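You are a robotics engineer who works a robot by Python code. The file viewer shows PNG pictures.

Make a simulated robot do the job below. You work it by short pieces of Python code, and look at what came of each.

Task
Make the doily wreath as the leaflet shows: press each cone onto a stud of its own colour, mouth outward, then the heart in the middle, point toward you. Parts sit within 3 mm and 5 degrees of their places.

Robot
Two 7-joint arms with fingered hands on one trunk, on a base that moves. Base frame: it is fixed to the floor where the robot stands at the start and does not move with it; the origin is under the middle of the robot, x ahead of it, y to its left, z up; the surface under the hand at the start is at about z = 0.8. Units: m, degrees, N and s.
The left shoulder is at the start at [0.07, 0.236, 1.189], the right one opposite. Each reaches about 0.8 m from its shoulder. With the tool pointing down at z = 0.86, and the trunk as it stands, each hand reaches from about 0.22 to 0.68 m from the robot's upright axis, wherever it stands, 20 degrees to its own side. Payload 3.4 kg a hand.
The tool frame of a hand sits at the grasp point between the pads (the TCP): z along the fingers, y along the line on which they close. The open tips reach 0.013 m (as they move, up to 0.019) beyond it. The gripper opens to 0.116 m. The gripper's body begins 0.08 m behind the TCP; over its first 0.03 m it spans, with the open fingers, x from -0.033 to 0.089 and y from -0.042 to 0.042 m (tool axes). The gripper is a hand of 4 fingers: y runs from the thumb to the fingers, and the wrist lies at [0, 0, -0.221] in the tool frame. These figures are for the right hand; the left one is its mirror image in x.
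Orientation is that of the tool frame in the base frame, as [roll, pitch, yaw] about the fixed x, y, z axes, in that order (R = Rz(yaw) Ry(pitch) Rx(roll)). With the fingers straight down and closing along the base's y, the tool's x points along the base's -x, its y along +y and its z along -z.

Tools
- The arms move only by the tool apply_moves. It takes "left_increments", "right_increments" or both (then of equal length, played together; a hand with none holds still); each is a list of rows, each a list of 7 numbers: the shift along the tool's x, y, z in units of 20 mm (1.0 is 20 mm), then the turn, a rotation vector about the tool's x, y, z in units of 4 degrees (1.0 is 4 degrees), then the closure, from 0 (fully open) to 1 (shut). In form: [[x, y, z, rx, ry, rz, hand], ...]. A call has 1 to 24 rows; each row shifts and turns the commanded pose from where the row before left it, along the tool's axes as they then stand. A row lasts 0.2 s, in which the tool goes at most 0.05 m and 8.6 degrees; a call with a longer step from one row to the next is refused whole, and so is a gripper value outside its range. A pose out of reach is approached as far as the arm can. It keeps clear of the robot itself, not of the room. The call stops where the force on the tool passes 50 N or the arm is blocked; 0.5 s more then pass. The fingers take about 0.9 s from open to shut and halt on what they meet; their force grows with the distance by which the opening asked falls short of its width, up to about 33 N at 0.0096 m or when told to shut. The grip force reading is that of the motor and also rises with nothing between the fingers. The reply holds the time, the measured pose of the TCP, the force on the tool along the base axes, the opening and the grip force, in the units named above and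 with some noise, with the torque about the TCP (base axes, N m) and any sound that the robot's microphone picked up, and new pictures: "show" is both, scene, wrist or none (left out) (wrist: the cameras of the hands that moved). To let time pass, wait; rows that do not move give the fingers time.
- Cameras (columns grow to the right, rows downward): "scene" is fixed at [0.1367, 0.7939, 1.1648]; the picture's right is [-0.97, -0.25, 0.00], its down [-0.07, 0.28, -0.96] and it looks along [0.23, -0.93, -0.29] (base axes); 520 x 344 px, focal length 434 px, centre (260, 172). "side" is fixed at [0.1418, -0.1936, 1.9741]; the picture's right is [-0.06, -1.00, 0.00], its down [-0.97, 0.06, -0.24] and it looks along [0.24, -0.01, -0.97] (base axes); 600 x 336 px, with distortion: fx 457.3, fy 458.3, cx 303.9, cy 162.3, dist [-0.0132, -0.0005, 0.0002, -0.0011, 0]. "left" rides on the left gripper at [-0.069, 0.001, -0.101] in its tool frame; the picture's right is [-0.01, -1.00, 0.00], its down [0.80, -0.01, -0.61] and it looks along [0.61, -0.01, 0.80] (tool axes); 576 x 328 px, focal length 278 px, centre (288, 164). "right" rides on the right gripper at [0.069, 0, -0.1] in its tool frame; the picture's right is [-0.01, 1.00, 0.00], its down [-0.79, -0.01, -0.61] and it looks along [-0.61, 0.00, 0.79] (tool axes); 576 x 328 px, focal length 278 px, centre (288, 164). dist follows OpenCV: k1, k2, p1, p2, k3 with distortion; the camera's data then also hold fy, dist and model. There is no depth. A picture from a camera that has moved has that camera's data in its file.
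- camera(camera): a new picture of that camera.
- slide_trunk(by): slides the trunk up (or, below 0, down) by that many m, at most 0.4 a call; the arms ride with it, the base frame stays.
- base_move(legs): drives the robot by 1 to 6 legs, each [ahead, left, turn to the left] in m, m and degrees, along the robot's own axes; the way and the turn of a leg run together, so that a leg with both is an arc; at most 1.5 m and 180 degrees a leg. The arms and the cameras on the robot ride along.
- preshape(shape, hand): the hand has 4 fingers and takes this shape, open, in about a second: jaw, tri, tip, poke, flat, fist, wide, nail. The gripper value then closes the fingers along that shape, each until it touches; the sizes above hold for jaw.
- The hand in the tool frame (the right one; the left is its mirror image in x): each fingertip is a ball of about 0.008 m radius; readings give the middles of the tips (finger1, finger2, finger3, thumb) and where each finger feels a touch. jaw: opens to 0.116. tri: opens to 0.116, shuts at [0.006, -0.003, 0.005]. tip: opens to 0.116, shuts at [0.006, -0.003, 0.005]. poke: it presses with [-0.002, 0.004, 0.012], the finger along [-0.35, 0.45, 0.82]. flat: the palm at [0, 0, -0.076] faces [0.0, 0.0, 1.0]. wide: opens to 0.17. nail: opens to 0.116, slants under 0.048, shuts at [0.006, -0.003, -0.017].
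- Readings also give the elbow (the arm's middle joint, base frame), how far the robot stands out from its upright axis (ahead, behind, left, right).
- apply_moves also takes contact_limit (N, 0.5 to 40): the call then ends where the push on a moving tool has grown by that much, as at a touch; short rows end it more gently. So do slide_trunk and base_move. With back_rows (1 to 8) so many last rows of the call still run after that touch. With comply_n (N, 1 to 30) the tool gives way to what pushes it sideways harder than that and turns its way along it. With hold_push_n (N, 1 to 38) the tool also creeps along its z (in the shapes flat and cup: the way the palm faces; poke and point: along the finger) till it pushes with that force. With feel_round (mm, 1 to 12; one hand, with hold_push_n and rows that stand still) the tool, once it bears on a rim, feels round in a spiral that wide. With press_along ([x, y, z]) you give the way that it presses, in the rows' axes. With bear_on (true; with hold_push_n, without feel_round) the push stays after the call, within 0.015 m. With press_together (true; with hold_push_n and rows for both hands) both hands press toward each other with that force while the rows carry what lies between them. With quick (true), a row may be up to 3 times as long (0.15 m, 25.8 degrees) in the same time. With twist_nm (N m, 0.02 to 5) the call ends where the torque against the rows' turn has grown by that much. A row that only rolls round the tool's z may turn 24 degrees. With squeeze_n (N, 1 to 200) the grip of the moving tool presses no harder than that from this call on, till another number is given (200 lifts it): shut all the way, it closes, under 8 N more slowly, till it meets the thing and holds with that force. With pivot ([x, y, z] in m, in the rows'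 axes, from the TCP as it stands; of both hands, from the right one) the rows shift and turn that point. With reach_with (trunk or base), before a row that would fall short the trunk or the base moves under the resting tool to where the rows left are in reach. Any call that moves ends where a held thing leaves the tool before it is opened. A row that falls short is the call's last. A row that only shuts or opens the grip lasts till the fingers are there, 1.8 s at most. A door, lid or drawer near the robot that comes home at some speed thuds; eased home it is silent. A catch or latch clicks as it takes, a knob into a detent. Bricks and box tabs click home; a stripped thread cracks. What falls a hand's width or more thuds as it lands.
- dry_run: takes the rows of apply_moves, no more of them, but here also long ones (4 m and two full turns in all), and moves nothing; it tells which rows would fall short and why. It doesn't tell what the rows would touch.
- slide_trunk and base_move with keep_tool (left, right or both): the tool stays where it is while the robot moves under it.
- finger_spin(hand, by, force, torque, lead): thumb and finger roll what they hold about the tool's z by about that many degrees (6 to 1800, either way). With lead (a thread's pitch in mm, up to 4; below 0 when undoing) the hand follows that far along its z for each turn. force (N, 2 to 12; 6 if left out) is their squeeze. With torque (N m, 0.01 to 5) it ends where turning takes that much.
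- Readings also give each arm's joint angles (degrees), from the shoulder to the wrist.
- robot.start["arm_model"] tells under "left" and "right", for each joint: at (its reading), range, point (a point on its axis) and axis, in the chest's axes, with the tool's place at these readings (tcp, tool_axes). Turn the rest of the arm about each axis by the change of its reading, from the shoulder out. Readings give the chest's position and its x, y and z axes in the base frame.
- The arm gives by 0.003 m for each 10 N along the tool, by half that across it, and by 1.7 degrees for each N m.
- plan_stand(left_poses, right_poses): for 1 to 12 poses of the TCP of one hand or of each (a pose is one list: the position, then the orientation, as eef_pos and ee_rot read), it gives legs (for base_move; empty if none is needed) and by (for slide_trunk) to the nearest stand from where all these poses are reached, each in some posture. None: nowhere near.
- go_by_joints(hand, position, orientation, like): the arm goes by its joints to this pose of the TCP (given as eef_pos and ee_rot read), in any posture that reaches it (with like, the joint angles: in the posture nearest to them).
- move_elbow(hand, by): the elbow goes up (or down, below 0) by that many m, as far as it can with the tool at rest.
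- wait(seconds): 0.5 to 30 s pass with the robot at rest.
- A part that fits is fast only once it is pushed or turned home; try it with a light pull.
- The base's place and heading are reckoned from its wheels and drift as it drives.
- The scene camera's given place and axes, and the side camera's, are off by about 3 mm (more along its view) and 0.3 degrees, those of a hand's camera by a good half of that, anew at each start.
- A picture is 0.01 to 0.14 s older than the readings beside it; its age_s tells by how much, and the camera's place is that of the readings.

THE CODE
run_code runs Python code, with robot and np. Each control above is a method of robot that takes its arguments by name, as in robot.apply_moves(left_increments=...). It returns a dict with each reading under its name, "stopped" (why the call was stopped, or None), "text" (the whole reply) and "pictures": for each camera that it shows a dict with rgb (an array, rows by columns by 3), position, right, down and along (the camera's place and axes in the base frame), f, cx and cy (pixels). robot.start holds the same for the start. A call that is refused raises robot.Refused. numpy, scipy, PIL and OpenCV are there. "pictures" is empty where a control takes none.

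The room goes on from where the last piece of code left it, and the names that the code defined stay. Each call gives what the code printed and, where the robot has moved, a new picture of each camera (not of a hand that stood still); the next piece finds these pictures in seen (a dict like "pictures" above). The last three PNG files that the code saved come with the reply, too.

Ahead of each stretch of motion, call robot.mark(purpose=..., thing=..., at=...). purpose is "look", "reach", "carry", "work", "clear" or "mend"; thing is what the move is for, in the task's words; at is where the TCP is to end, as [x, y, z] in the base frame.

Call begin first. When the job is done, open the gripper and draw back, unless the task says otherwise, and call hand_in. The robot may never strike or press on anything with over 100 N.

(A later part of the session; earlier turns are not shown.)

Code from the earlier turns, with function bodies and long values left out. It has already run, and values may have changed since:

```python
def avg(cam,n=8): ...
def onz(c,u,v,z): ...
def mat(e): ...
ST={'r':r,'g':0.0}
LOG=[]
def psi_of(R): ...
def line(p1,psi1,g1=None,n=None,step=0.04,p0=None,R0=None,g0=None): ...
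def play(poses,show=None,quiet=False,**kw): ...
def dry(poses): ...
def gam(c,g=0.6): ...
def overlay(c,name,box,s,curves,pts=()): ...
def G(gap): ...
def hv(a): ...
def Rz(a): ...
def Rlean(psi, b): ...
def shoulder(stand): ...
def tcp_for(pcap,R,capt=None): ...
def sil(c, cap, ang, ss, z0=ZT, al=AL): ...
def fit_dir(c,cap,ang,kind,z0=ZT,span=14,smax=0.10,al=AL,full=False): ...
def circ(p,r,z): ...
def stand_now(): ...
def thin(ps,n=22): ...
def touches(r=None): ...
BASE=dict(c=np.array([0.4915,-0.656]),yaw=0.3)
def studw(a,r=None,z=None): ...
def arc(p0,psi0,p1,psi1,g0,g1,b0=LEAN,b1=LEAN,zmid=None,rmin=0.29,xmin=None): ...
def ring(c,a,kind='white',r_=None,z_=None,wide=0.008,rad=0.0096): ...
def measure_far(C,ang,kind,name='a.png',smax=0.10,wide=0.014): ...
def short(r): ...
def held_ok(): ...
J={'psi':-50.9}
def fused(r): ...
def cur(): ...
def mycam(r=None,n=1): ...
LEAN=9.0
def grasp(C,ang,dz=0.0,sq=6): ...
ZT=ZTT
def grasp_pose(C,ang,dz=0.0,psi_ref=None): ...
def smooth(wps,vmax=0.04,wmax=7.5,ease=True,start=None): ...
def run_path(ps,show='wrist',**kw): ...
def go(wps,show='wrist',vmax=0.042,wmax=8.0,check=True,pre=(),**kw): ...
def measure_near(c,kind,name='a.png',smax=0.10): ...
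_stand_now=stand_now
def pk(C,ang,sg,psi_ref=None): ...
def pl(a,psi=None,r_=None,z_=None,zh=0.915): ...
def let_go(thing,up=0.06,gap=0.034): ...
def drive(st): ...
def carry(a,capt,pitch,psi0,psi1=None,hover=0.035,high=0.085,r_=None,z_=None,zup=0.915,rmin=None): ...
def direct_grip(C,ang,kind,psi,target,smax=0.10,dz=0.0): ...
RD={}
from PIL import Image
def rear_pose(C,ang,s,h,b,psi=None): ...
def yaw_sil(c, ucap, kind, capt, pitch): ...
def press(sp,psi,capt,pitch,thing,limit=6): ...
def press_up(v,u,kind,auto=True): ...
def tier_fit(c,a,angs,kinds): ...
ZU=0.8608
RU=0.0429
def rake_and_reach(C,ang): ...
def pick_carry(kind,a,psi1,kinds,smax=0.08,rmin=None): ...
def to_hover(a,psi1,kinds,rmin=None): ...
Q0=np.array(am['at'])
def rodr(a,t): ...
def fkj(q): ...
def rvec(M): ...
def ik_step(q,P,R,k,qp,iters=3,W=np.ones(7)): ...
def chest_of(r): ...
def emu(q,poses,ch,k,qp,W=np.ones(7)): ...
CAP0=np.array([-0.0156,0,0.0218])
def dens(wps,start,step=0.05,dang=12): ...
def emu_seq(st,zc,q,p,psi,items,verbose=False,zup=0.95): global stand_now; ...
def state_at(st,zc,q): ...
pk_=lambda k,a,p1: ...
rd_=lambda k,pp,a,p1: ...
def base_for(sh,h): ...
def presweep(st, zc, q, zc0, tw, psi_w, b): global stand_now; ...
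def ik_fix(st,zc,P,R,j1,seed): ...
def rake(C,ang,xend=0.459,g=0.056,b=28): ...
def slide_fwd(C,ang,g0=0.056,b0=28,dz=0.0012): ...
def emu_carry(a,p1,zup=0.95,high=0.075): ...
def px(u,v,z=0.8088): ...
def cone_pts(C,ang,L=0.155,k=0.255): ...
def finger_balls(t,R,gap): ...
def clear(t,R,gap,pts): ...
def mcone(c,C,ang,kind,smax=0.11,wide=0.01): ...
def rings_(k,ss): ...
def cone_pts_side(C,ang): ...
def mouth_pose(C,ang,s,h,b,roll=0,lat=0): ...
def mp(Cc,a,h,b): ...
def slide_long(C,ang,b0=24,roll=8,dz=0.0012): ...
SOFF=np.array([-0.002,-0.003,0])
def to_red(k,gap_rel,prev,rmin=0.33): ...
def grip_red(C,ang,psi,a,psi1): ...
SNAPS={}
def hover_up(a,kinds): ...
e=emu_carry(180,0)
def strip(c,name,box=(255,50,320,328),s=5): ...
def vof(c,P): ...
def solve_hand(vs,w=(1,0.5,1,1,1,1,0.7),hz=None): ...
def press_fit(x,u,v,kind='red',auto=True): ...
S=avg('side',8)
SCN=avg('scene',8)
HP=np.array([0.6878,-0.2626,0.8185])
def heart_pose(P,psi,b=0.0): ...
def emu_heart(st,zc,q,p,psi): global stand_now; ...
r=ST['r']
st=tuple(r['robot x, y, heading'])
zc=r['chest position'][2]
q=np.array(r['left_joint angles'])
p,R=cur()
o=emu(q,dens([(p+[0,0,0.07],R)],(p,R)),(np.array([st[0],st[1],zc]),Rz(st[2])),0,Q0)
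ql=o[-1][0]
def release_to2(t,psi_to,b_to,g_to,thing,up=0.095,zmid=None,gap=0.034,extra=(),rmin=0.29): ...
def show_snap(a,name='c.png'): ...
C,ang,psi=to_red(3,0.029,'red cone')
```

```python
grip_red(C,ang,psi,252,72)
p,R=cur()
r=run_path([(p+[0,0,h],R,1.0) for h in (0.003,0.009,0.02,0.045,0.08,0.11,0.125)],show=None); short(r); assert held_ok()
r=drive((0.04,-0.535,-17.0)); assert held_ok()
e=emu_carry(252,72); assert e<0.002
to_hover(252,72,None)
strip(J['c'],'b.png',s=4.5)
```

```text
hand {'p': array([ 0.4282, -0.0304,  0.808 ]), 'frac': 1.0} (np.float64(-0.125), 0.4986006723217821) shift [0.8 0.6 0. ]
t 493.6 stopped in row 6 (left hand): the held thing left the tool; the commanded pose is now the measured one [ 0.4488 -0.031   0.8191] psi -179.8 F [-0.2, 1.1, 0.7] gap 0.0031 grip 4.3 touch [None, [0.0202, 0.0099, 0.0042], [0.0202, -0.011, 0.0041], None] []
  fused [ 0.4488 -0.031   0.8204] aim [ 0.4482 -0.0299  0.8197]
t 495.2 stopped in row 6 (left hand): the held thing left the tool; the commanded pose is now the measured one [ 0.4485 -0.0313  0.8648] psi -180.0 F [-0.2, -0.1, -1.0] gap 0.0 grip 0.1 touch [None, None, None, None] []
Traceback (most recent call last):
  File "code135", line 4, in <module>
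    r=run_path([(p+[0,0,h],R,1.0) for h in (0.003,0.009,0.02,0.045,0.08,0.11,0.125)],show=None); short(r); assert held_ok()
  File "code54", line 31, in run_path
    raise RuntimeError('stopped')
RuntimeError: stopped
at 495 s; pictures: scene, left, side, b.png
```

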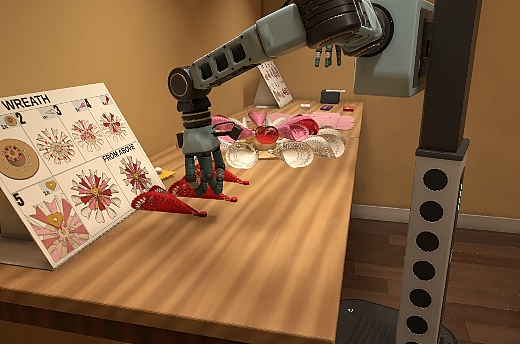

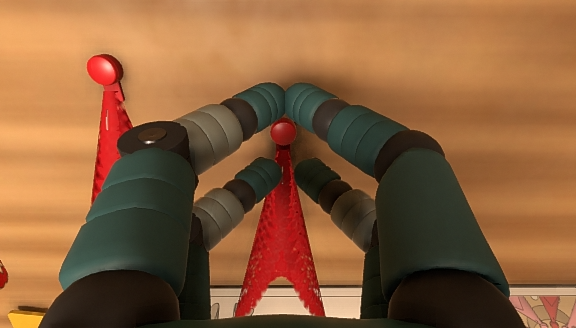

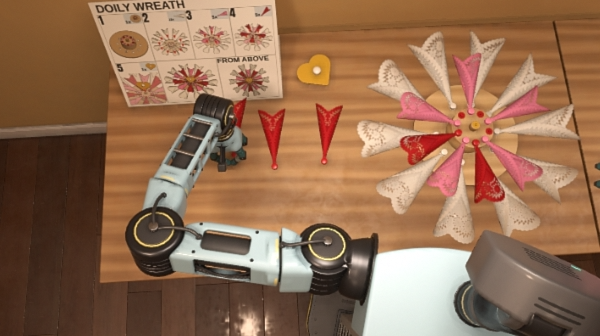

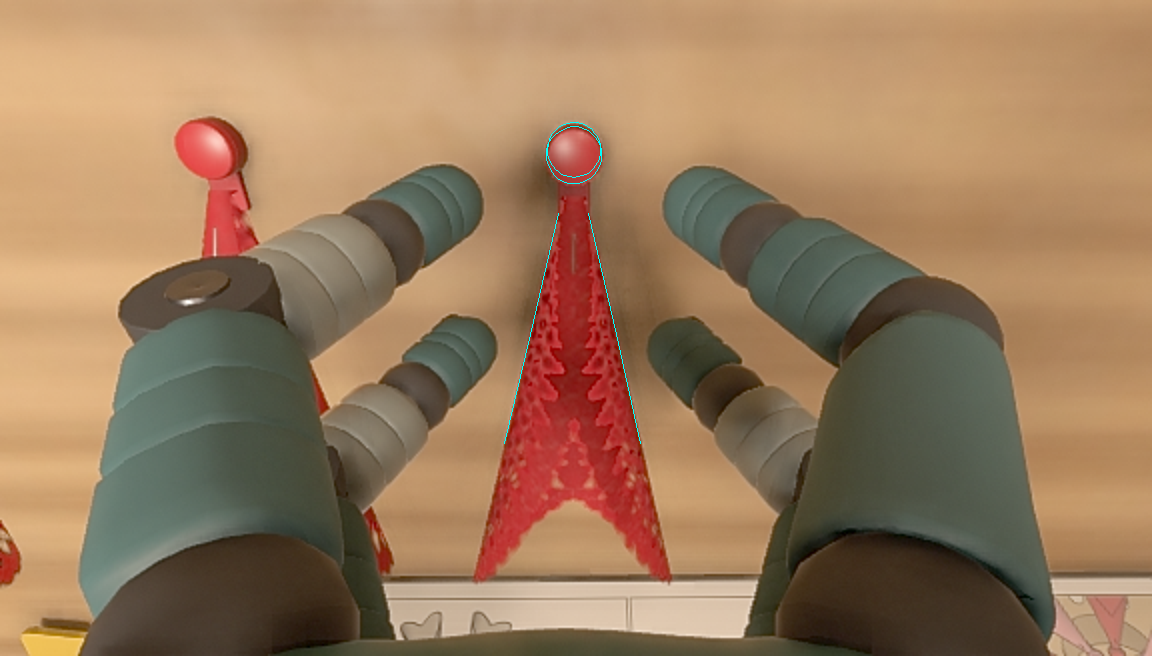

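```python
c=mycam(n=3); g0=onz(c,284,131,0.8088); print(g0)
Cm,am_,fr,sc=measure_far(g0,0,'red',smax=0.09)
S2=avg('side',5); SC2=avg('scene',5)
d=np.abs(S2['rgb']-S['rgb']).max(-1); d2=np.abs(SC2['rgb']-SCN['rgb']).max(-1)
print('leaflet change side',d[5:90,100:270].mean(),np.percentile(d[5:90,100:270],99.5),'scene',d2[110:200,0:100].mean(),np.percentile(d2[110:200,0:100],99.5))
for r_ in LOG[-3:]: print(r_['text'].split('\n')[-3:], r_['left_fingertips'])
```

```text
[ 0.4624 -0.0331  0.8088]
hand {'p': array([ 0.4638, -0.0333,  0.808 ]), 'frac': 1.0} (np.float64(-1.0), 0.3949184733418166) shift [ 1.4 -0.2 -0.8]
leaflet change side 3.266461937716263 28.025000000000006 scene 1.8416944444444445 6.1001249999999745
['stands out: [0.4, 0.263, 0.575, 0.574]', 'chest position: [0.0437, -0.4464, 1.1907]', 'chest axes: [[0.9676, -0.2526, -0.0013], [0.2526, 0.9676, -0.0003], [0.0014, 0.0, 1.0]]'] [[-0.0183, 0.026, 0.0048], [0.0193, 0.0261, 0.0048], [0.0191, -0.0254, 0.0044], [-0.0192, -0.0257, 0.0047]]
['chest position: [0.0437, -0.4464, 1.1907]', 'chest axes: [[0.9676, -0.2526, -0.0014], [0.2526, 0.9676, -0.0004], [0.0014, 0.0, 1.0]]', 'stopped in row 6 (left hand): the held thing left the tool; the commanded pose is now the measured one'] [[-0.0184, 0.0076, 0.0032], [0.0195, 0.0156, 0.0052], [0.0192, -0.0179, 0.0053], [-0.019, -0.0051, 0.0045]]
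['chest position: [0.0433, -0.4441, 1.1904]', 'chest axes: [[0.9676, -0.2526, -0.0021], [0.2526, 0.9676, -0.0008], [0.0022, 0.0003, 1.0]]', 'stopped in row 6 (left hand): the held thing left the tool; the commanded pose is now the measured one'] [[-0.0186, 0.0072, 0.0055], [0.0187, 0.0099, 0.0055], [0.0186, -0.0107, 0.0057], [-0.0191, -0.0059, 0.0049]]
at 495 s; pictures: a.png
```

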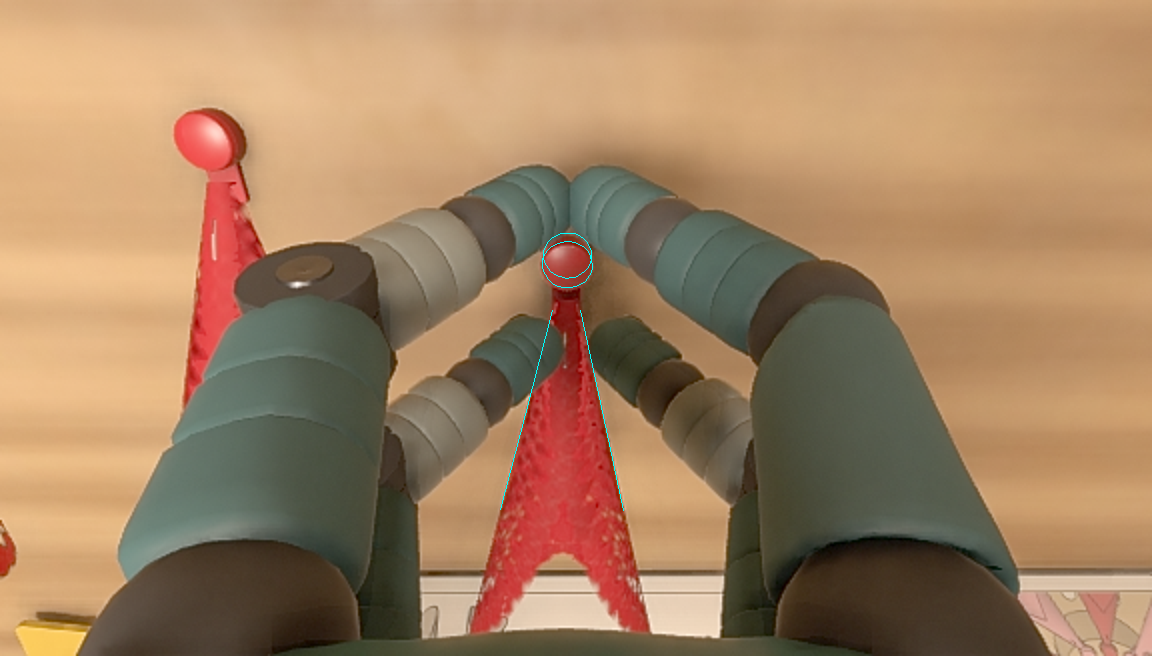

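```python
t,Rg,ps_=grasp_pose(Cm,am_,dz=-0.0003); p,R=cur()
robot.mark(purpose='mend',thing='red cone',at=list(map(float,t)))
g=G(0.036)
ps=[(p+(t+[0,0,0.042]-p)*0.35,Rg,G(0.02)),(p+(t+[0,0,0.042]-p)*0.8,Rg,g),(t+[0,0,0.036],Rg,g),(t+[0,0,0.022],Rg,g),(t+[0,0,0.009],Rg,g),(t+[0,0,0.002],Rg,g)]
r=play(ps,quiet=True,show='wrist'); short(r)
c=mycam(n=3); C4,ang4,fr=measure_near(c,'red',smax=0.08); assert fr>0.8
t,Rg,ps_=grasp_pose(C4,ang4,-0.0003); print('adjust',cur()[1].T@(t-cur()[0])*1000)
r=grasp(C4,ang4,dz=-0.0003); J['hz']=(cur()[0][2]+t[2])/2-ZT; J['psi']=ang4+180
strip(mycam(n=3),'b.png',s=4.5)
```

```text
t 496.9 None [ 0.4842 -0.0338  0.8221] psi 179.0 F [0.3, -0.3, -0.6] gap 0.0358 grip 0.0 touch [None, None, None, None] []
cap [ 0.4642 -0.0345  0.8088] frac 1.00 dir (np.float64(359.375), 0.49615993585054785) in tool [-0.0178  0.001   0.0157] psi 179.0
adjust [0.3575 0.4145 2.1259]
t 499.3 None [ 0.4832 -0.0347  0.8188] psi 179.6 F [0.4, 0.1, 2.1] gap 0.0048 grip 4.2 touch [None, [0.0202, 0.0099, 0.004], [0.0196, -0.0114, 0.0036], None] []
  fused [ 0.4832 -0.0347  0.8192] aim [ 0.4842 -0.0342  0.8194]
at 499 s; pictures: scene, left, side, a.png, b.png
```

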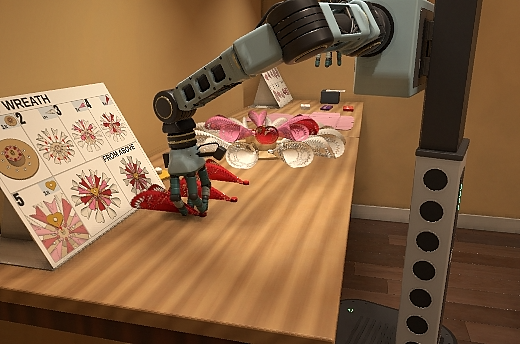

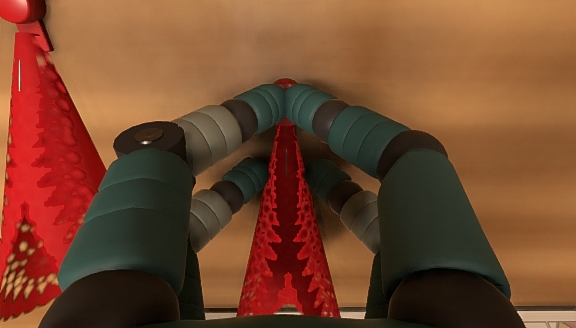

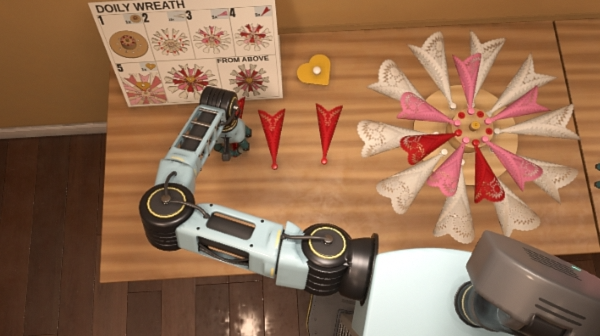

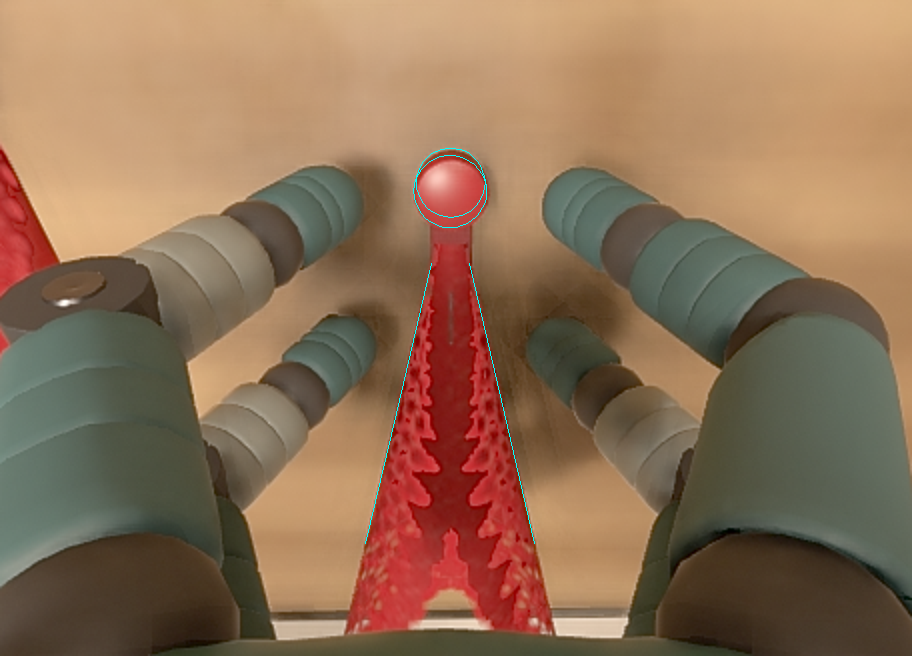

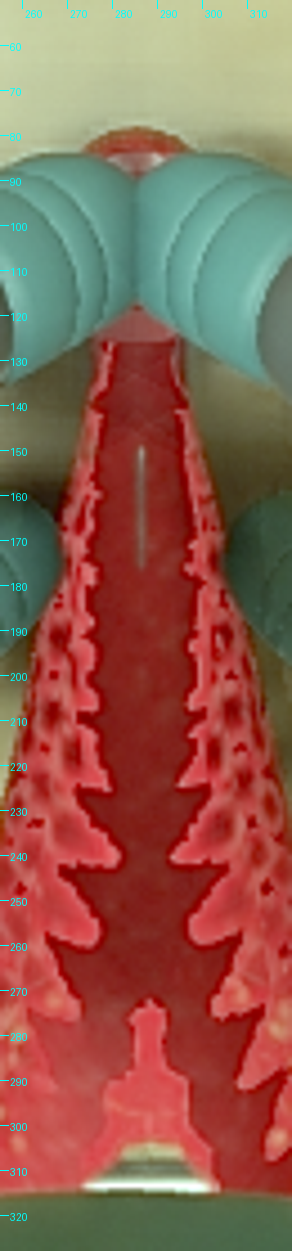

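```python
robot.mark(purpose='carry',thing='red cone',at=list(map(float,tcp_for(studw(252,RU,ZU),Rlean(72,7.7),CAP0))))
p,R=cur()
r=run_path([(p+[-0.12*max(h-0.02,0),0,h],R,1.0) for h in (0.002,0.006,0.013,0.025,0.045,0.072,0.10,0.118,0.125)],show=None); short(r); assert held_ok()
r=drive((0.04,-0.535,-17.0)); assert held_ok()
e=emu_carry(252,72); assert e<0.002
to_hover(252,72,None)
strip(J['c'],'b.png',s=4.5)
```

```text
t 500.3 stopped in row 3 (left hand): the held thing left the tool; the commanded pose is now the measured one [ 0.4845 -0.0345  0.8208] psi 179.6 F [0.3, -0.5, 0.2] gap 0.0047 grip 5.2 touch [None, [0.02, 0.0103, 0.0039], [0.0195, -0.0106, 0.0038], None] []
t 501.4 stopped in row 4 (left hand): the held thing left the tool; the commanded pose is now the measured one [ 0.4829 -0.0355  0.8244] psi 179.6 F [-0.3, 0.5, 1.0] gap 0.0046 grip 3.2 touch [None, [0.0205, 0.0103, 0.0042], [0.02, -0.011, 0.0042], None] []
t 502.8 stopped in row 6 (left hand): the held thing left the tool; the commanded pose is now the measured one [ 0.4816 -0.0347  0.8383] psi 179.6 F [0.7, 0.1, 0.3] gap 0.0 grip 0.0 touch [None, None, None, None] []
Traceback (most recent call last):
  File "code138", line 4, in <module>
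    r=run_path([(p+[-0.12*max(h-0.02,0),0,h],R,1.0) for h in (0.002,0.006,0.013,0.025,0.045,0.072,0.10,0.118,0.125)],show=None); short(r); assert held_ok()
  File "code54", line 30, in run_path
    return run_path(mid+rest[1:],show=show,**kw)
  File "code54", line 30, in run_path
    return run_path(mid+rest[1:],show=show,**kw)
  File "code54", line 31, in run_path
    raise RuntimeError('stopped')
RuntimeError: stopped
at 503 s; pictures: scene, left, side
```

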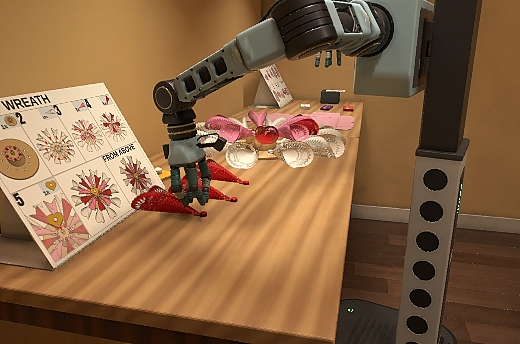

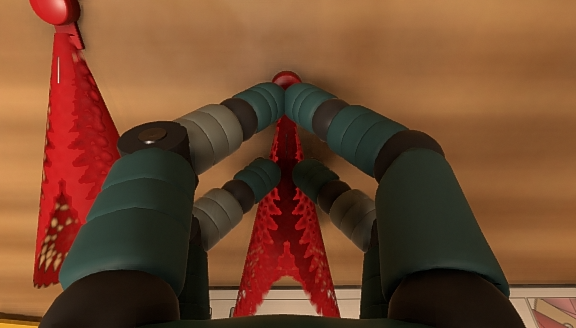

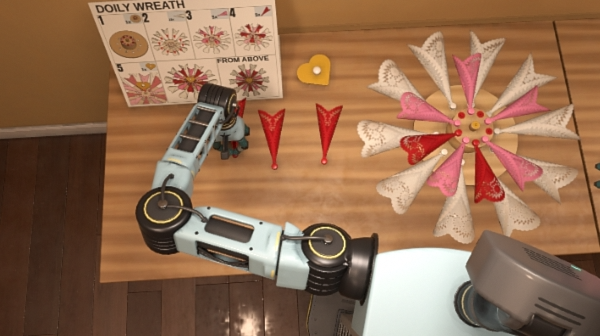

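```python
for r_ in LOG:
    if r_['time']>100 and r_['left_finger_gap']<0.012 and r_['left_eef_pos'][2]<0.90 and r_['left_eef_pos'][1]>-0.5:
        f=np.array(r_['left_fingertips']); T_=touches(r_)
        print(r_['time'],'z %.4f'%r_['left_eef_pos'][2],'psi %4.0f'%psi_of(mat(r_['left_ee_rot'])),'gap %.4f'%r_['left_finger_gap'],'grip',r_['left_grip_force'],'rear %.4f front %.4f'%(f[1,1]-f[2,1],f[0,1]-f[3,1]),'Fz',r_['left_contact_force'][2],''.join('x' if t else '-' for t in T_),(r_['stopped'] or '')[:18])
c=mycam(n=3); strip(c,'b.png',s=4.5)
```

```text
100.5 z 0.8181 psi  165 gap 0.0058 grip 13.8 rear 0.0318 front 0.0146 Fz 3.5 xxxx 
102.0 z 0.8803 psi  165 gap 0.0000 grip 1.5 rear 0.0160 front 0.0139 Fz 0.2 ---- stopped in row 5 (
108.1 z 0.8177 psi  160 gap 0.0117 grip 0.0 rear 0.0283 front 0.0300 Fz 0.6 -x-- 
111.6 z 0.8211 psi  154 gap 0.0040 grip 6.2 rear 0.0338 front 0.0118 Fz -0.4 -xx- 
112.4 z 0.8207 psi  154 gap 0.0046 grip 6.4 rear 0.0320 front 0.0110 Fz -0.3 -xx- stopped in row 2 (
113.5 z 0.8355 psi  154 gap 0.0046 grip 6.3 rear 0.0320 front 0.0110 Fz -0.3 -xx- 
139.4 z 0.8209 psi   13 gap 0.0007 grip 5.7 rear 0.0330 front 0.0120 Fz 1.9 -xx- 
168.8 z 0.8191 psi  167 gap 0.0032 grip 4.7 rear 0.0327 front 0.0126 Fz 1.7 -xx- 
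192.8 z 0.8199 psi   12 gap 0.0063 grip 5.4 rear 0.0329 front 0.0127 Fz 1.3 -xx- stopped in row 4 (
194.2 z 0.8253 psi   12 gap 0.0069 grip 6.1 rear 0.0332 front 0.0127 Fz -0.3 -xx- stopped in row 4 (
219.7 z 0.8205 psi  166 gap 0.0050 grip 6.4 rear 0.0336 front 0.0116 Fz -0.1 -xx- 
242.0 z 0.8192 psi   13 gap 0.0056 grip 6.4 rear 0.0327 front 0.0117 Fz -0.4 -xx- 
262.0 z 0.8200 psi  179 gap 0.0035 grip 5.3 rear 0.0330 front 0.0129 Fz 0.9 -xx- 
285.8 z 0.8200 psi    1 gap 0.0037 grip 6.3 rear 0.0326 front 0.0114 Fz -0.5 -xx- stopped in row 3 (
318.1 z 0.8193 psi    0 gap 0.0039 grip 4.0 rear 0.0332 front 0.0131 Fz 1.3 -xx- 
319.1 z 0.8233 psi    0 gap 0.0021 grip 4.5 rear 0.0332 front 0.0130 Fz -0.4 -xx- stopped in row 3 (
348.4 z 0.8200 psi    1 gap 0.0046 grip 5.9 rear 0.0312 front 0.0124 Fz 1.0 -xx- 
381.0 z 0.8202 psi   -6 gap 0.0030 grip 6.2 rear 0.0334 front 0.0119 Fz 0.4 -xx- 
381.7 z 0.8201 psi   -6 gap 0.0027 grip 6.5 rear 0.0334 front 0.0117 Fz 1.1 -xx- stopped in row 2 (
409.8 z 0.8183 psi   -2 gap 0.0058 grip 4.1 rear 0.0323 front 0.0119 Fz 0.2 -xx- 
440.1 z 0.8206 psi  169 gap 0.0022 grip 6.1 rear 0.0332 front 0.0112 Fz 0.2 -xx- 
467.5 z 0.8168 psi  180 gap 0.0071 grip 6.1 rear 0.0320 front 0.0133 Fz -0.1 xxxx 
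469.2 z 0.8876 psi -180 gap 0.0074 grip 5.5 rear 0.0313 front 0.0117 Fz -0.2 -xx- stopped in row 7 (
493.6 z 0.8191 psi -180 gap 0.0031 grip 4.3 rear 0.0335 front 0.0127 Fz 0.7 -xx- stopped in row 6 (
495.2 z 0.8648 psi -180 gap 0.0000 grip 0.1 rear 0.0206 front 0.0131 Fz -1.0 ---- stopped in row 6 (
499.3 z 0.8188 psi  180 gap 0.0048 grip 4.2 rear 0.0329 front 0.0113 Fz 2.1 -xx- 
500.3 z 0.8208 psi  180 gap 0.0047 grip 5.2 rear 0.0329 front 0.0130 Fz 0.2 -xx- stopped in row 3 (
501.4 z 0.8244 psi  180 gap 0.0046 grip 3.2 rear 0.0329 front 0.0130 Fz 1.0 -xx- stopped in row 4 (
502.8 z 0.8383 psi  180 gap 0.0000 grip 0.0 rear 0.0198 front 0.0126 Fz 0.3 ---- stopped in row 6 (
at 503 s; pictures: b.png
```

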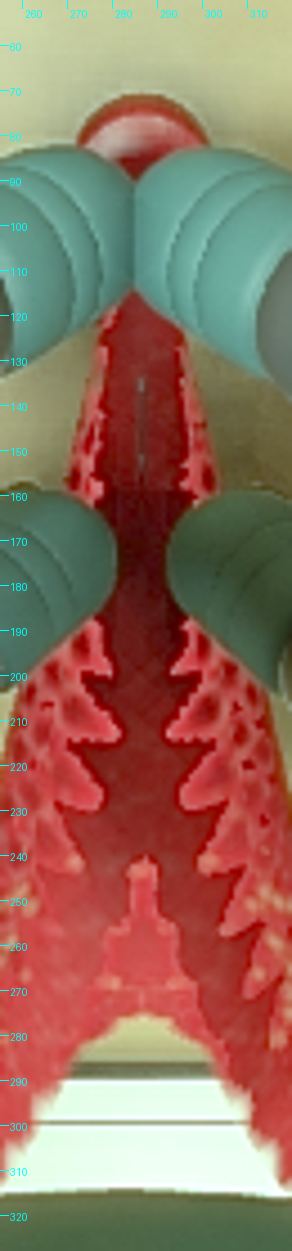

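```python
Cm,am_,fr,sc=measure_far(C4,ang4,'red',smax=0.09,wide=0.008); print((Cm-C4)*1000)
am_=(am_+180)%360-180
def gp(C,ang,dz=0.0,s=0.040,h=0.0103,b=11): return rear_pose(C,ang,s,h+dz,b,ang+180)
t,Rg=gp(C4,am_); p,R=cur(); g=G(0.034)
robot.mark(purpose='mend',thing='red cone',at=list(map(float,t)))
ps=[(p,R,g),(t+[0,0,0.012],Rg,g),(t+[0,0,0.005],Rg,g),(t+[0,0,0.002],Rg,g)]
r=play(ps,quiet=True,show='wrist'); short(r)
c=mycam(n=3); C4,ang4,fr=measure_near(c,'red',smax=0.08); assert fr>0.8; ang4=(ang4+180)%360-180
t,Rg=gp(C4,ang4); print('adjust',cur()[1].T@(t-cur()[0])*1000)
r=play([(t,Rg,g),(t,Rg,1.0),(t,Rg,1.0),(t,Rg,1.0)],squeeze_n=4,show='wrist',quiet=True); short(r); print(cur()[0],t,r['left_fingertips'])
J['hz']=(cur()[0][2]+t[2])/2-ZT; J['psi']=ang4+180
strip(mycam(n=3),'b.png',s=4.5)
```

```text
hand {'p': array([ 0.4628, -0.0349,  0.808 ]), 'frac': 0.5428571428571428} (np.float64(360.0), 0.32009509293820654) shift [-1.4 -0.4 -0.8]
[-1.4 -0.4 -0.8]
t 504.4 None [ 0.4878 -0.0329  0.8225] psi -180.0 F [-0.6, 0.5, 0.4] gap 0.0332 grip 0.1 touch [None, None, None, None] []
cap [ 0.4645 -0.0345  0.8088] frac 1.00 dir (np.float64(0.125), 0.49044218689008445) in tool [-0.0203  0.0016  0.0182] psi -180.0
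adjust [-0.3252  1.0145  3.4695]
t 506.8 stopped in row 4 (left hand): the held thing left the tool; the commanded pose is now the measured one [ 0.4853 -0.0352  0.8187] psi -179.9 F [-0.6, -0.3, 0.1] gap 0.0038 grip 4.1 touch [None, [0.0203, 0.012, 0.0045], [0.0194, -0.0109, 0.0039], None] []
[ 0.4853 -0.0352  0.8189] [ 0.4868 -0.0339  0.8196] [[-0.0201, 0.0076, 0.0032], [0.0202, 0.0164, 0.0046], [0.019, -0.0168, 0.0054], [-0.0181, -0.0047, 0.0033]]
at 507 s; pictures: scene, left, side, a.png, b.png
```

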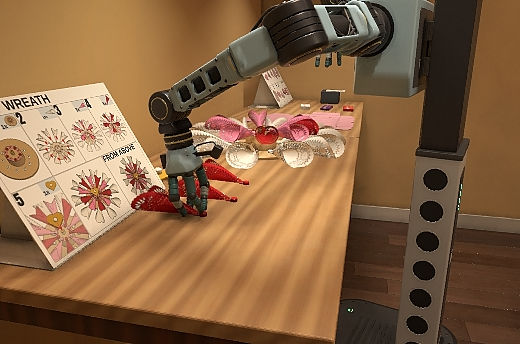

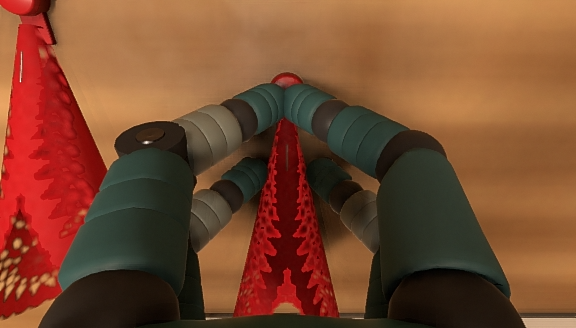

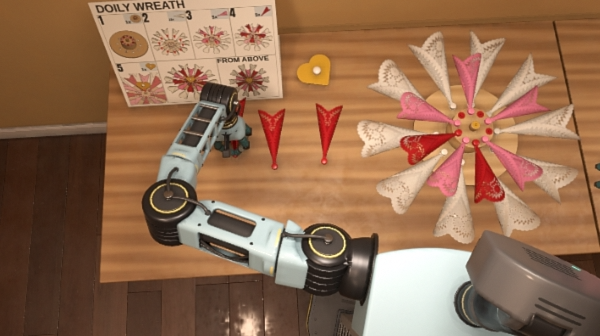

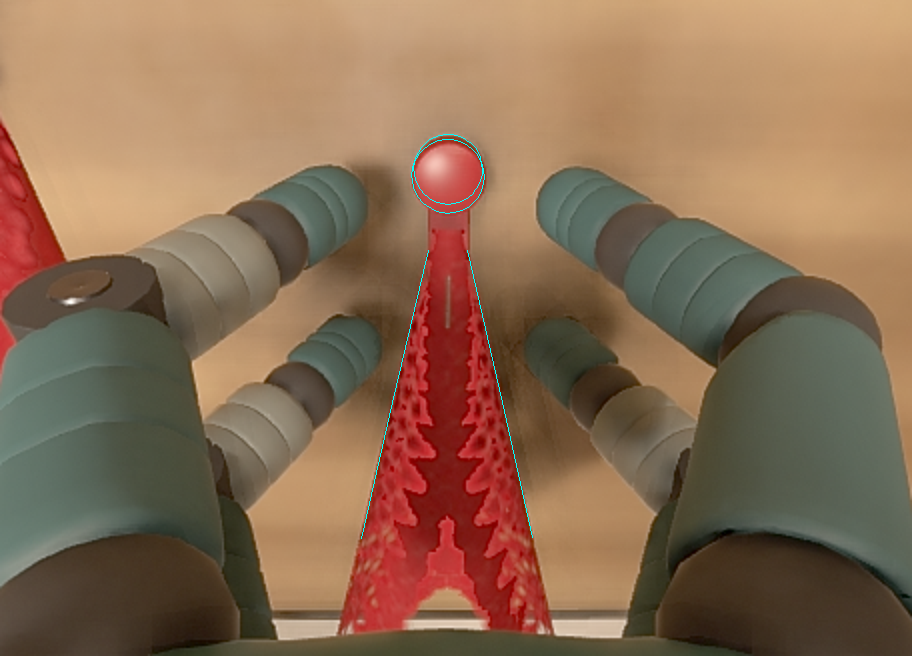

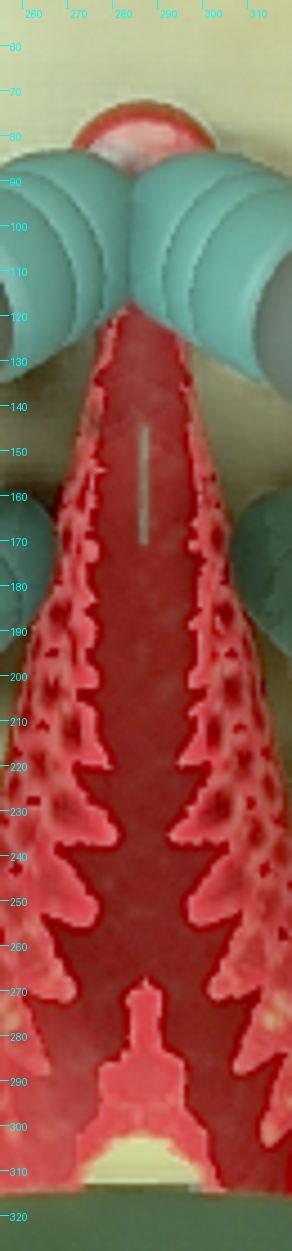

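```python
robot.mark(purpose='carry',thing='red cone',at=list(map(float,tcp_for(studw(252,RU,ZU),Rlean(72,7.7),CAP0))))
p,R=cur()
r=play([(p+[0,0,h],R,1.0) for h in (0.003,0.009,0.018,0.028,0.034)],show='wrist',quiet=True); short(r); print(r['left_fingertips'])
strip(mycam(n=3),'b.png',s=4.5)
```

```text
t 508.3 None [ 0.4859 -0.035   0.8529] psi -179.9 F [0.2, 0.1, -0.8] gap 0.0038 grip 3.4 touch [None, [0.0201, 0.0111, 0.0042], [0.0204, -0.0107, 0.0044], None] []
[[-0.0201, 0.0076, 0.0032], [0.0202, 0.0164, 0.0046], [0.019, -0.0168, 0.0054], [-0.0181, -0.0047, 0.0033]]
at 508 s; pictures: scene, left, side, b.png
```

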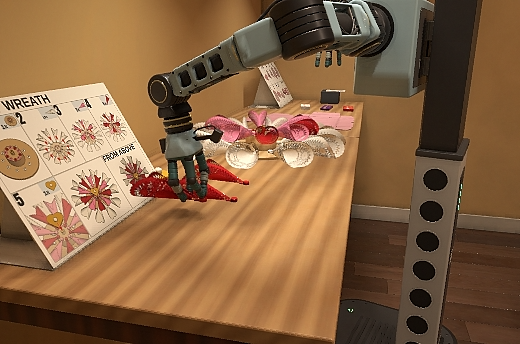

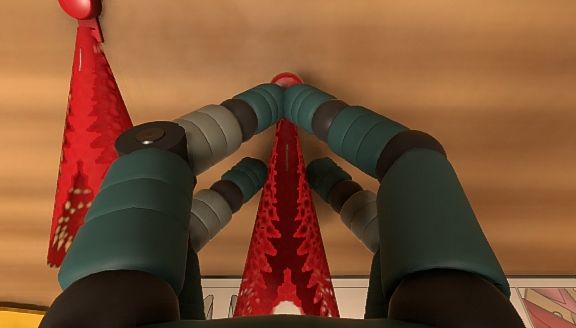

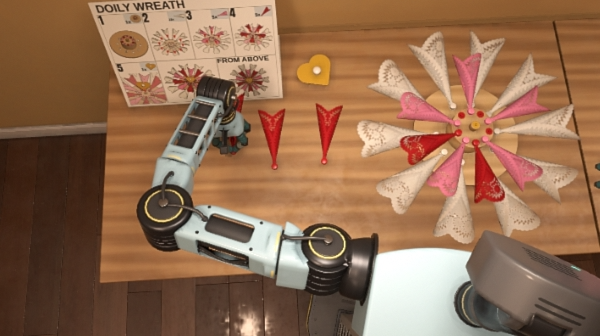

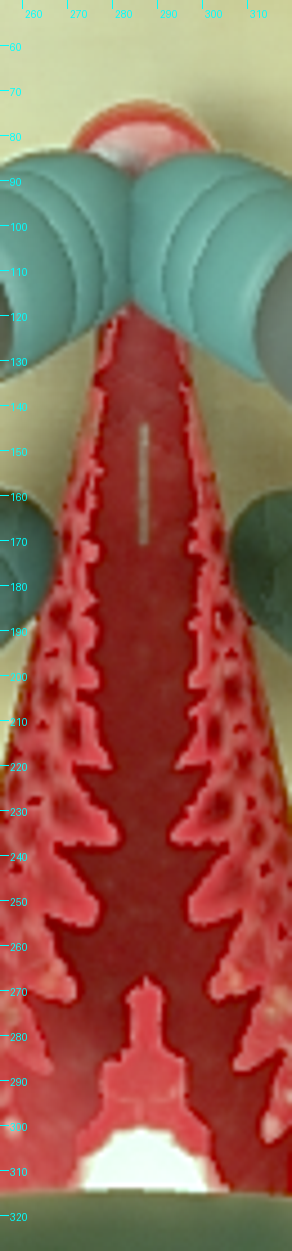

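```python
x0,res=solve_hand([72.3,76,None,None,144,171,300.5],hz=0.0103); print(x0,res)
def to_hover2(a,psi1,x0,rmin=None):
    global LEAN
    capt=np.array([x0[0],0.0005,x0[1]]); pit=x0[2]; J['psi0']=psi1; L0=LEAN; LEAN=11.0
    try: r=carry(a,capt,pit,J['psi'],psi1=psi1-0.3,hover=0.035,high=0.075,r_=RU,z_=ZU,zup=0.95,rmin=rmin)
    finally: LEAN=L0
    J['psi']=psi1-0.3; print(r['left_joint angles']); hover_up(a,None); strip(J['c'],'b.png',s=4.5)
    Rp=Rlean(psi1,pit); print(dry([(tcp_for(J['sp']+[0,0,h],Rp,capt),Rp,1.0) for h in (0.02,0.01,0.003,-0.004)]).split('\n')[0])
p,R=cur()
r=run_path([(p+[-0.1*h,0,h],R,1.0) for h in (0.012,0.04,0.07,0.088,0.094)],show=None); short(r); assert held_ok()
r=drive((0.04,-0.535,-17.0)); assert held_ok()
e=emu_carry(252,72); assert e<0.002
to_hover2(252,72,x0)
```

```text
[-0.0175  0.0228 10.1636] [-0.7 -0.1  0.1  0.7  0.2  0.7]
t 509.8 None [ 0.4776 -0.0346  0.9476] psi -179.9 F [-0.3, 0.9, -0.9] gap 0.0038 grip 3.8 touch [None, [0.02, 0.0103, 0.0044], [0.0202, -0.0113, 0.0043], None] []
t 511.3 None [ 0.4944 -0.1449  0.9488] psi 177.9 F [0.2, 0.6, 1.1] gap 0.0038 grip 4.0 touch [None, [0.0195, 0.0096, 0.0038], [0.0192, -0.0113, 0.0029], None] []
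[0.0436, -0.5332, -17.0]
emu 0.0 [  74.   -2.  -86.   67. -109.   95.   68.] minJ1 64.0
17 rows t 515.3 None [ 0.4691 -0.7136  0.9129] psi 71.9 F [0.0, 0.0, 0.0] gap 0.0038 grip 3.9 touch [None, [0.0196, 0.0102, 0.0045], [0.0196, -0.0098, 0.0037], None] []
[82.4, -2.1, -91.0, 70.1, -100.3, 96.2, 71.2]
   own ring (array([ 0.4784, -0.6939,  0.8608]), 0.58, 0.16)
   ring 180 red 0.44 0.18 -> [ 0.4783 -0.6937  0.8608]
   ring 324 red 0.61 0.21 -> [ 0.4784 -0.6933  0.8608]
   ring 216 pink 0.83 0.11 -> [ 0.4787 -0.6936  0.8608]
   ring 288 pink 0.79 0.11 -> [ 0.4783 -0.6935  0.8608]
every row is in reach
at 515 s; pictures: scene, right, left, side, c.png, a.png, b.png
```

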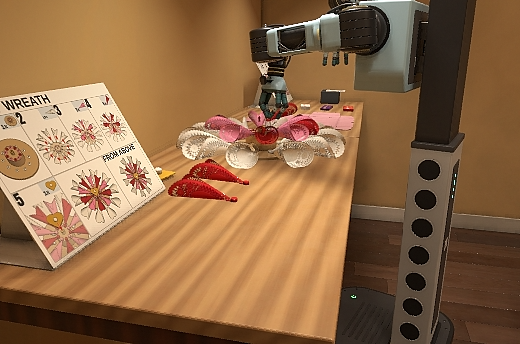

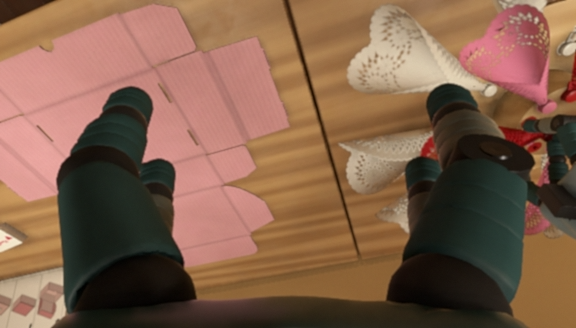

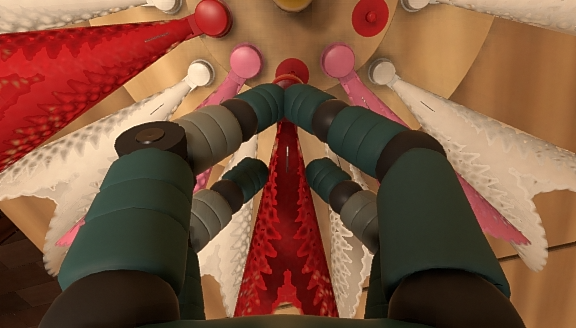

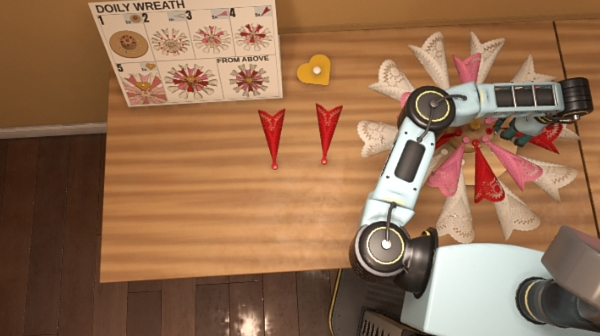

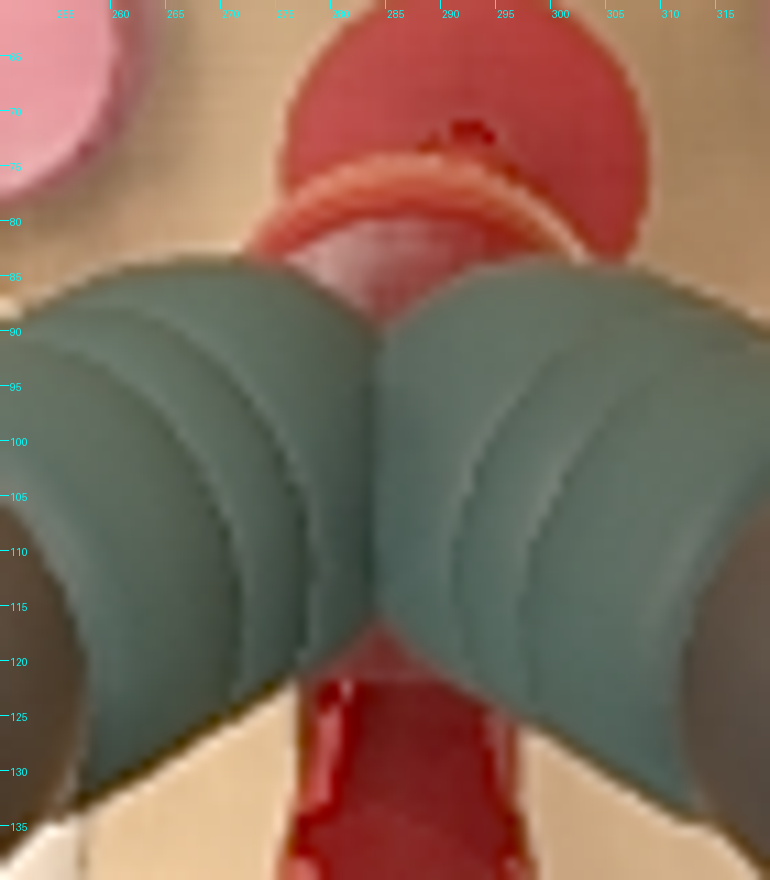

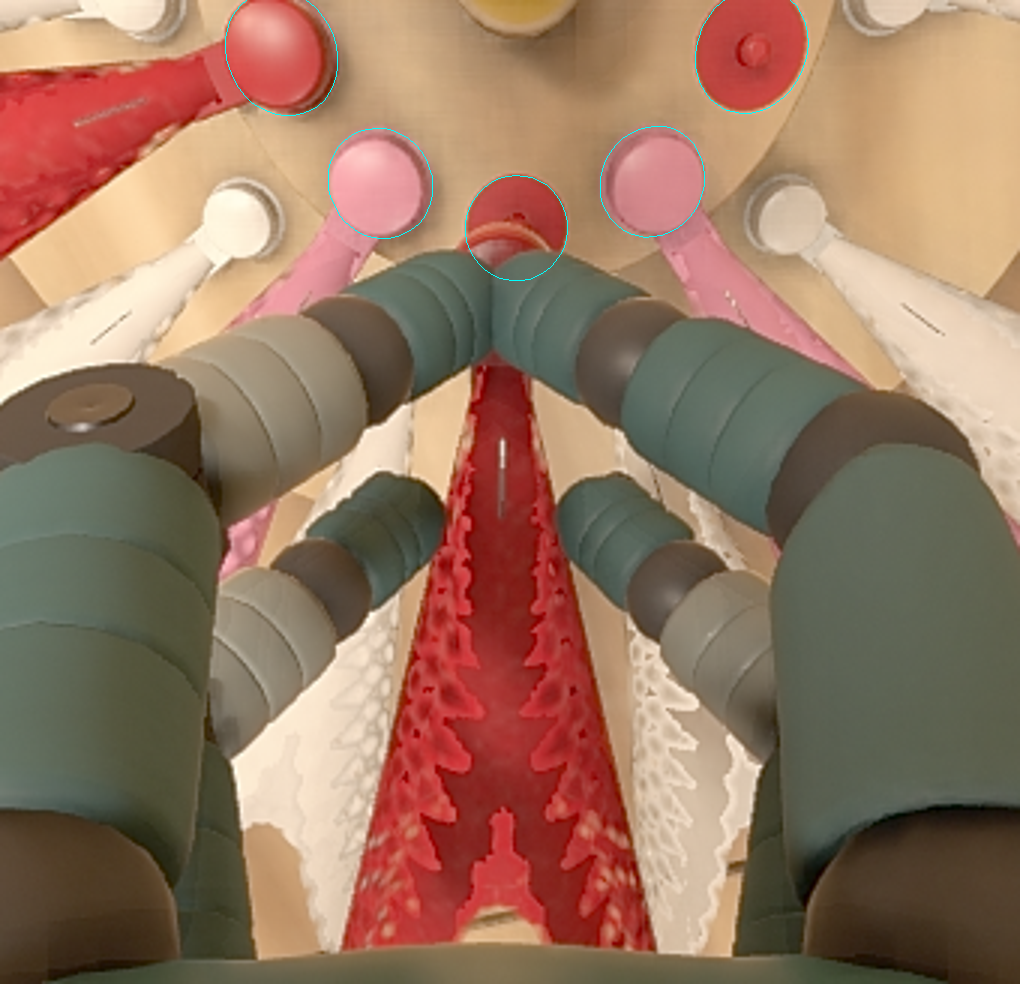

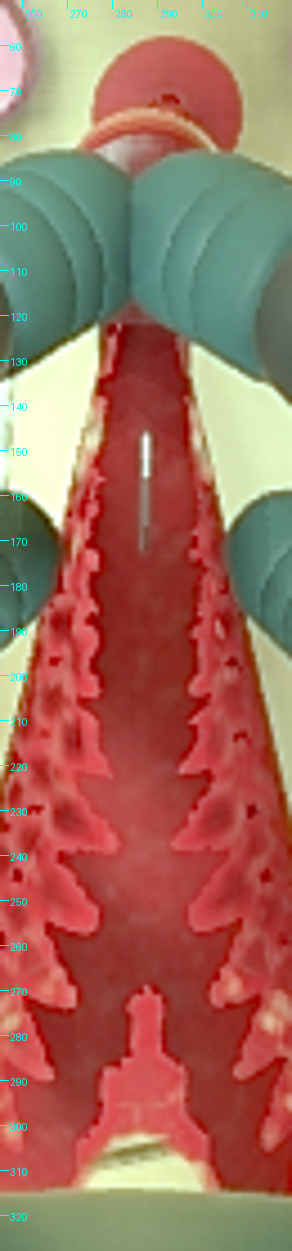

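```python
x0,res=solve_hand([73.8,78.3,None,121.8,145.7,172.3,302],hz=0.0103); print(x0,res)
J['sp']=np.array([0.4784,-0.6937,ZU]); BASE['c']=(J['sp']-hv(252.7)*RU)[:2]; print(BASE)
ok=press_fit(x0,287.6,73.8); print(ok)
```

```text
[-0.0168  0.0227 10.4187] [-0.5 -0.5  0.3 -0.2  0.7  0.1  0.6]
{'c': array([ 0.4912, -0.6527]), 'yaw': 0.7}
capt [-0.0168 -0.      0.0227] 10.418693872487932 yaw 0.04999999999955662 0.3999867087971591
t 518.4 stopped in row 12 (left hand): the force on the tool changed by as much as was asked; the commanded pose now lies on the row's line, as far along as the tool got [ 0.4744 -0.7126  0.8849] psi 72.5 F [0.1, 0.9, 1.4] gap 0.004 grip 3.7 touch [None, [0.0205, 0.0097, 0.0042], [0.0204, -0.0103, 0.0042], None] []
   cap-stud mm [2.3249 0.6822 4.2865]
t 523.2 stop stopped in row 3 (left hand): it sank and bears again, or is held from two sides; the commanded pose is now the measured one pos [ 0.473  -0.711   0.8806] rot [-179.6, 10.4, -107.6] psi 72.4 F [-2.2, 0.2, 1.6] T [0.01, 0.04, 0.02] gap 0.0042 grip 3.6
  tips [[-0.0201, 0.0076, 0.0032], [0.0202, 0.0164, 0.0046], [0.019, -0.0168, 0.0054], [-0.0181, -0.0047, 0.0033]] q [79.6, -3.0, -93.6, 67.3, -102.4, 92.8, 70.6] chest [0.0429, -0.5374, 1.19]
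  >> left_touch: [-, [0.0197, 0.0102, 0.0037], [0.0204, -0.0112, 0.0037], -]
  >> left joints allow a turn about the tool's z of: [240.0, -100.0]
  >> the left tool went since the first touch: [0.0, 0.001, -0.0029]
  >> heard: snap
  >> stopped in row 3 (left hand): it sank and bears again, or is held from two sides; the commanded pose is now the measured one
True
at 523 s; pictures: scene, left, side
```

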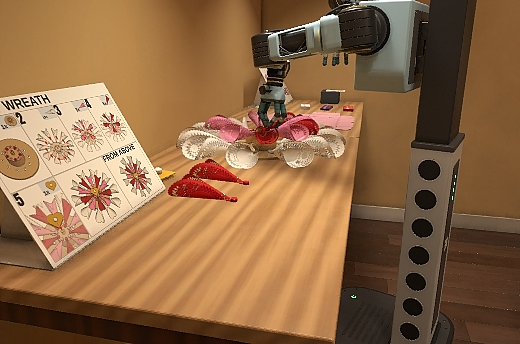

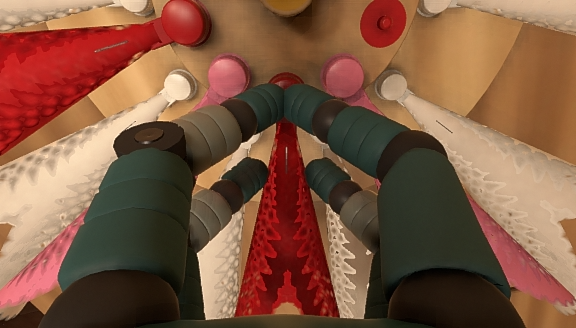

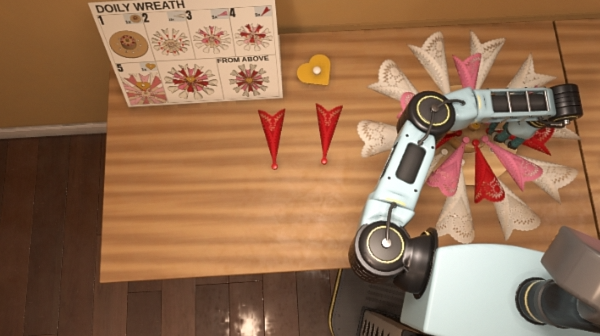

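```python
def to_red2(k,gap_rel=0.029,rmin=0.33):
    C,ang=RD[k][0]+SOFF,RD[k][1]; psi=ang+180; t,Rg=gp(C,ang); g=G(0.038)
    r=release_to2(t+[0,0,0.075],psi,11,g,('red cone','red cone'),up=0.072,zmid=0.935,gap=gap_rel,rmin=rmin,extra=[(t+[0,0,0.035],Rg,g),(t+[0,0,0.012],Rg,g),(t+[0,0,0.005],Rg,g)])
    print(r['left_joint angles'])
    c=mycam(n=3); C4,ang4,fr=measure_near(c,'red',smax=0.08); return C4,(ang4+180)%360-180,fr
def grip2(C,ang,a,psi1):
    t,Rg=gp(C,ang); p,R=cur(); print('adjust',R.T@(t-p)*1000); g=ST['g']
    n=max(1,int(np.ceil(np.linalg.norm(t-p)/0.005)))
    r=play(line(t,Rg,g,n=n)+[(t,Rg,1.0)]*3,squeeze_n=4,show='wrist',quiet=True); short(r); print(cur()[0],t); assert held_ok()
    J['hz']=(cur()[0][2]+t[2])/2-ZT; J['psi']=ang+180
    robot.mark(purpose='carry',thing='red cone',at=list(map(float,tcp_for(studw(a,RU,ZU),Rlean(psi1,10.3),np.array([-0.017,0,0.0227])))))
SOFF=np.array([-0.001,-0.002,0])
C4,ang4,fr=to_red2(4); show_snap(252)
```

```text
t 525.9 None [ 0.4737 -0.7107  0.9108] psi 72.4 F [-0.5, -0.7, -0.6] gap 0.0295 grip 0.1 touch [None, None, None, None] []
20 rows t 531.2 None [ 0.4492 -0.1362  0.823 ] psi -179.9 F [0.4, -0.3, -0.4] gap 0.0377 grip 0.0 touch [None, None, None, None] []
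[67.2, 100.2, -97.8, 105.1, -90.0, 69.9, 111.0]
cap [ 0.4267 -0.1409  0.8088] frac 1.00 dir (np.float64(0.4749999999999943), 0.4971365123056746) in tool [-0.0194  0.0048  0.0184] psi -179.9
seated cone direction (np.float64(252.825), 0.4856362475315652)
at 531 s; pictures: scene, left, side, a.png, c.png
```

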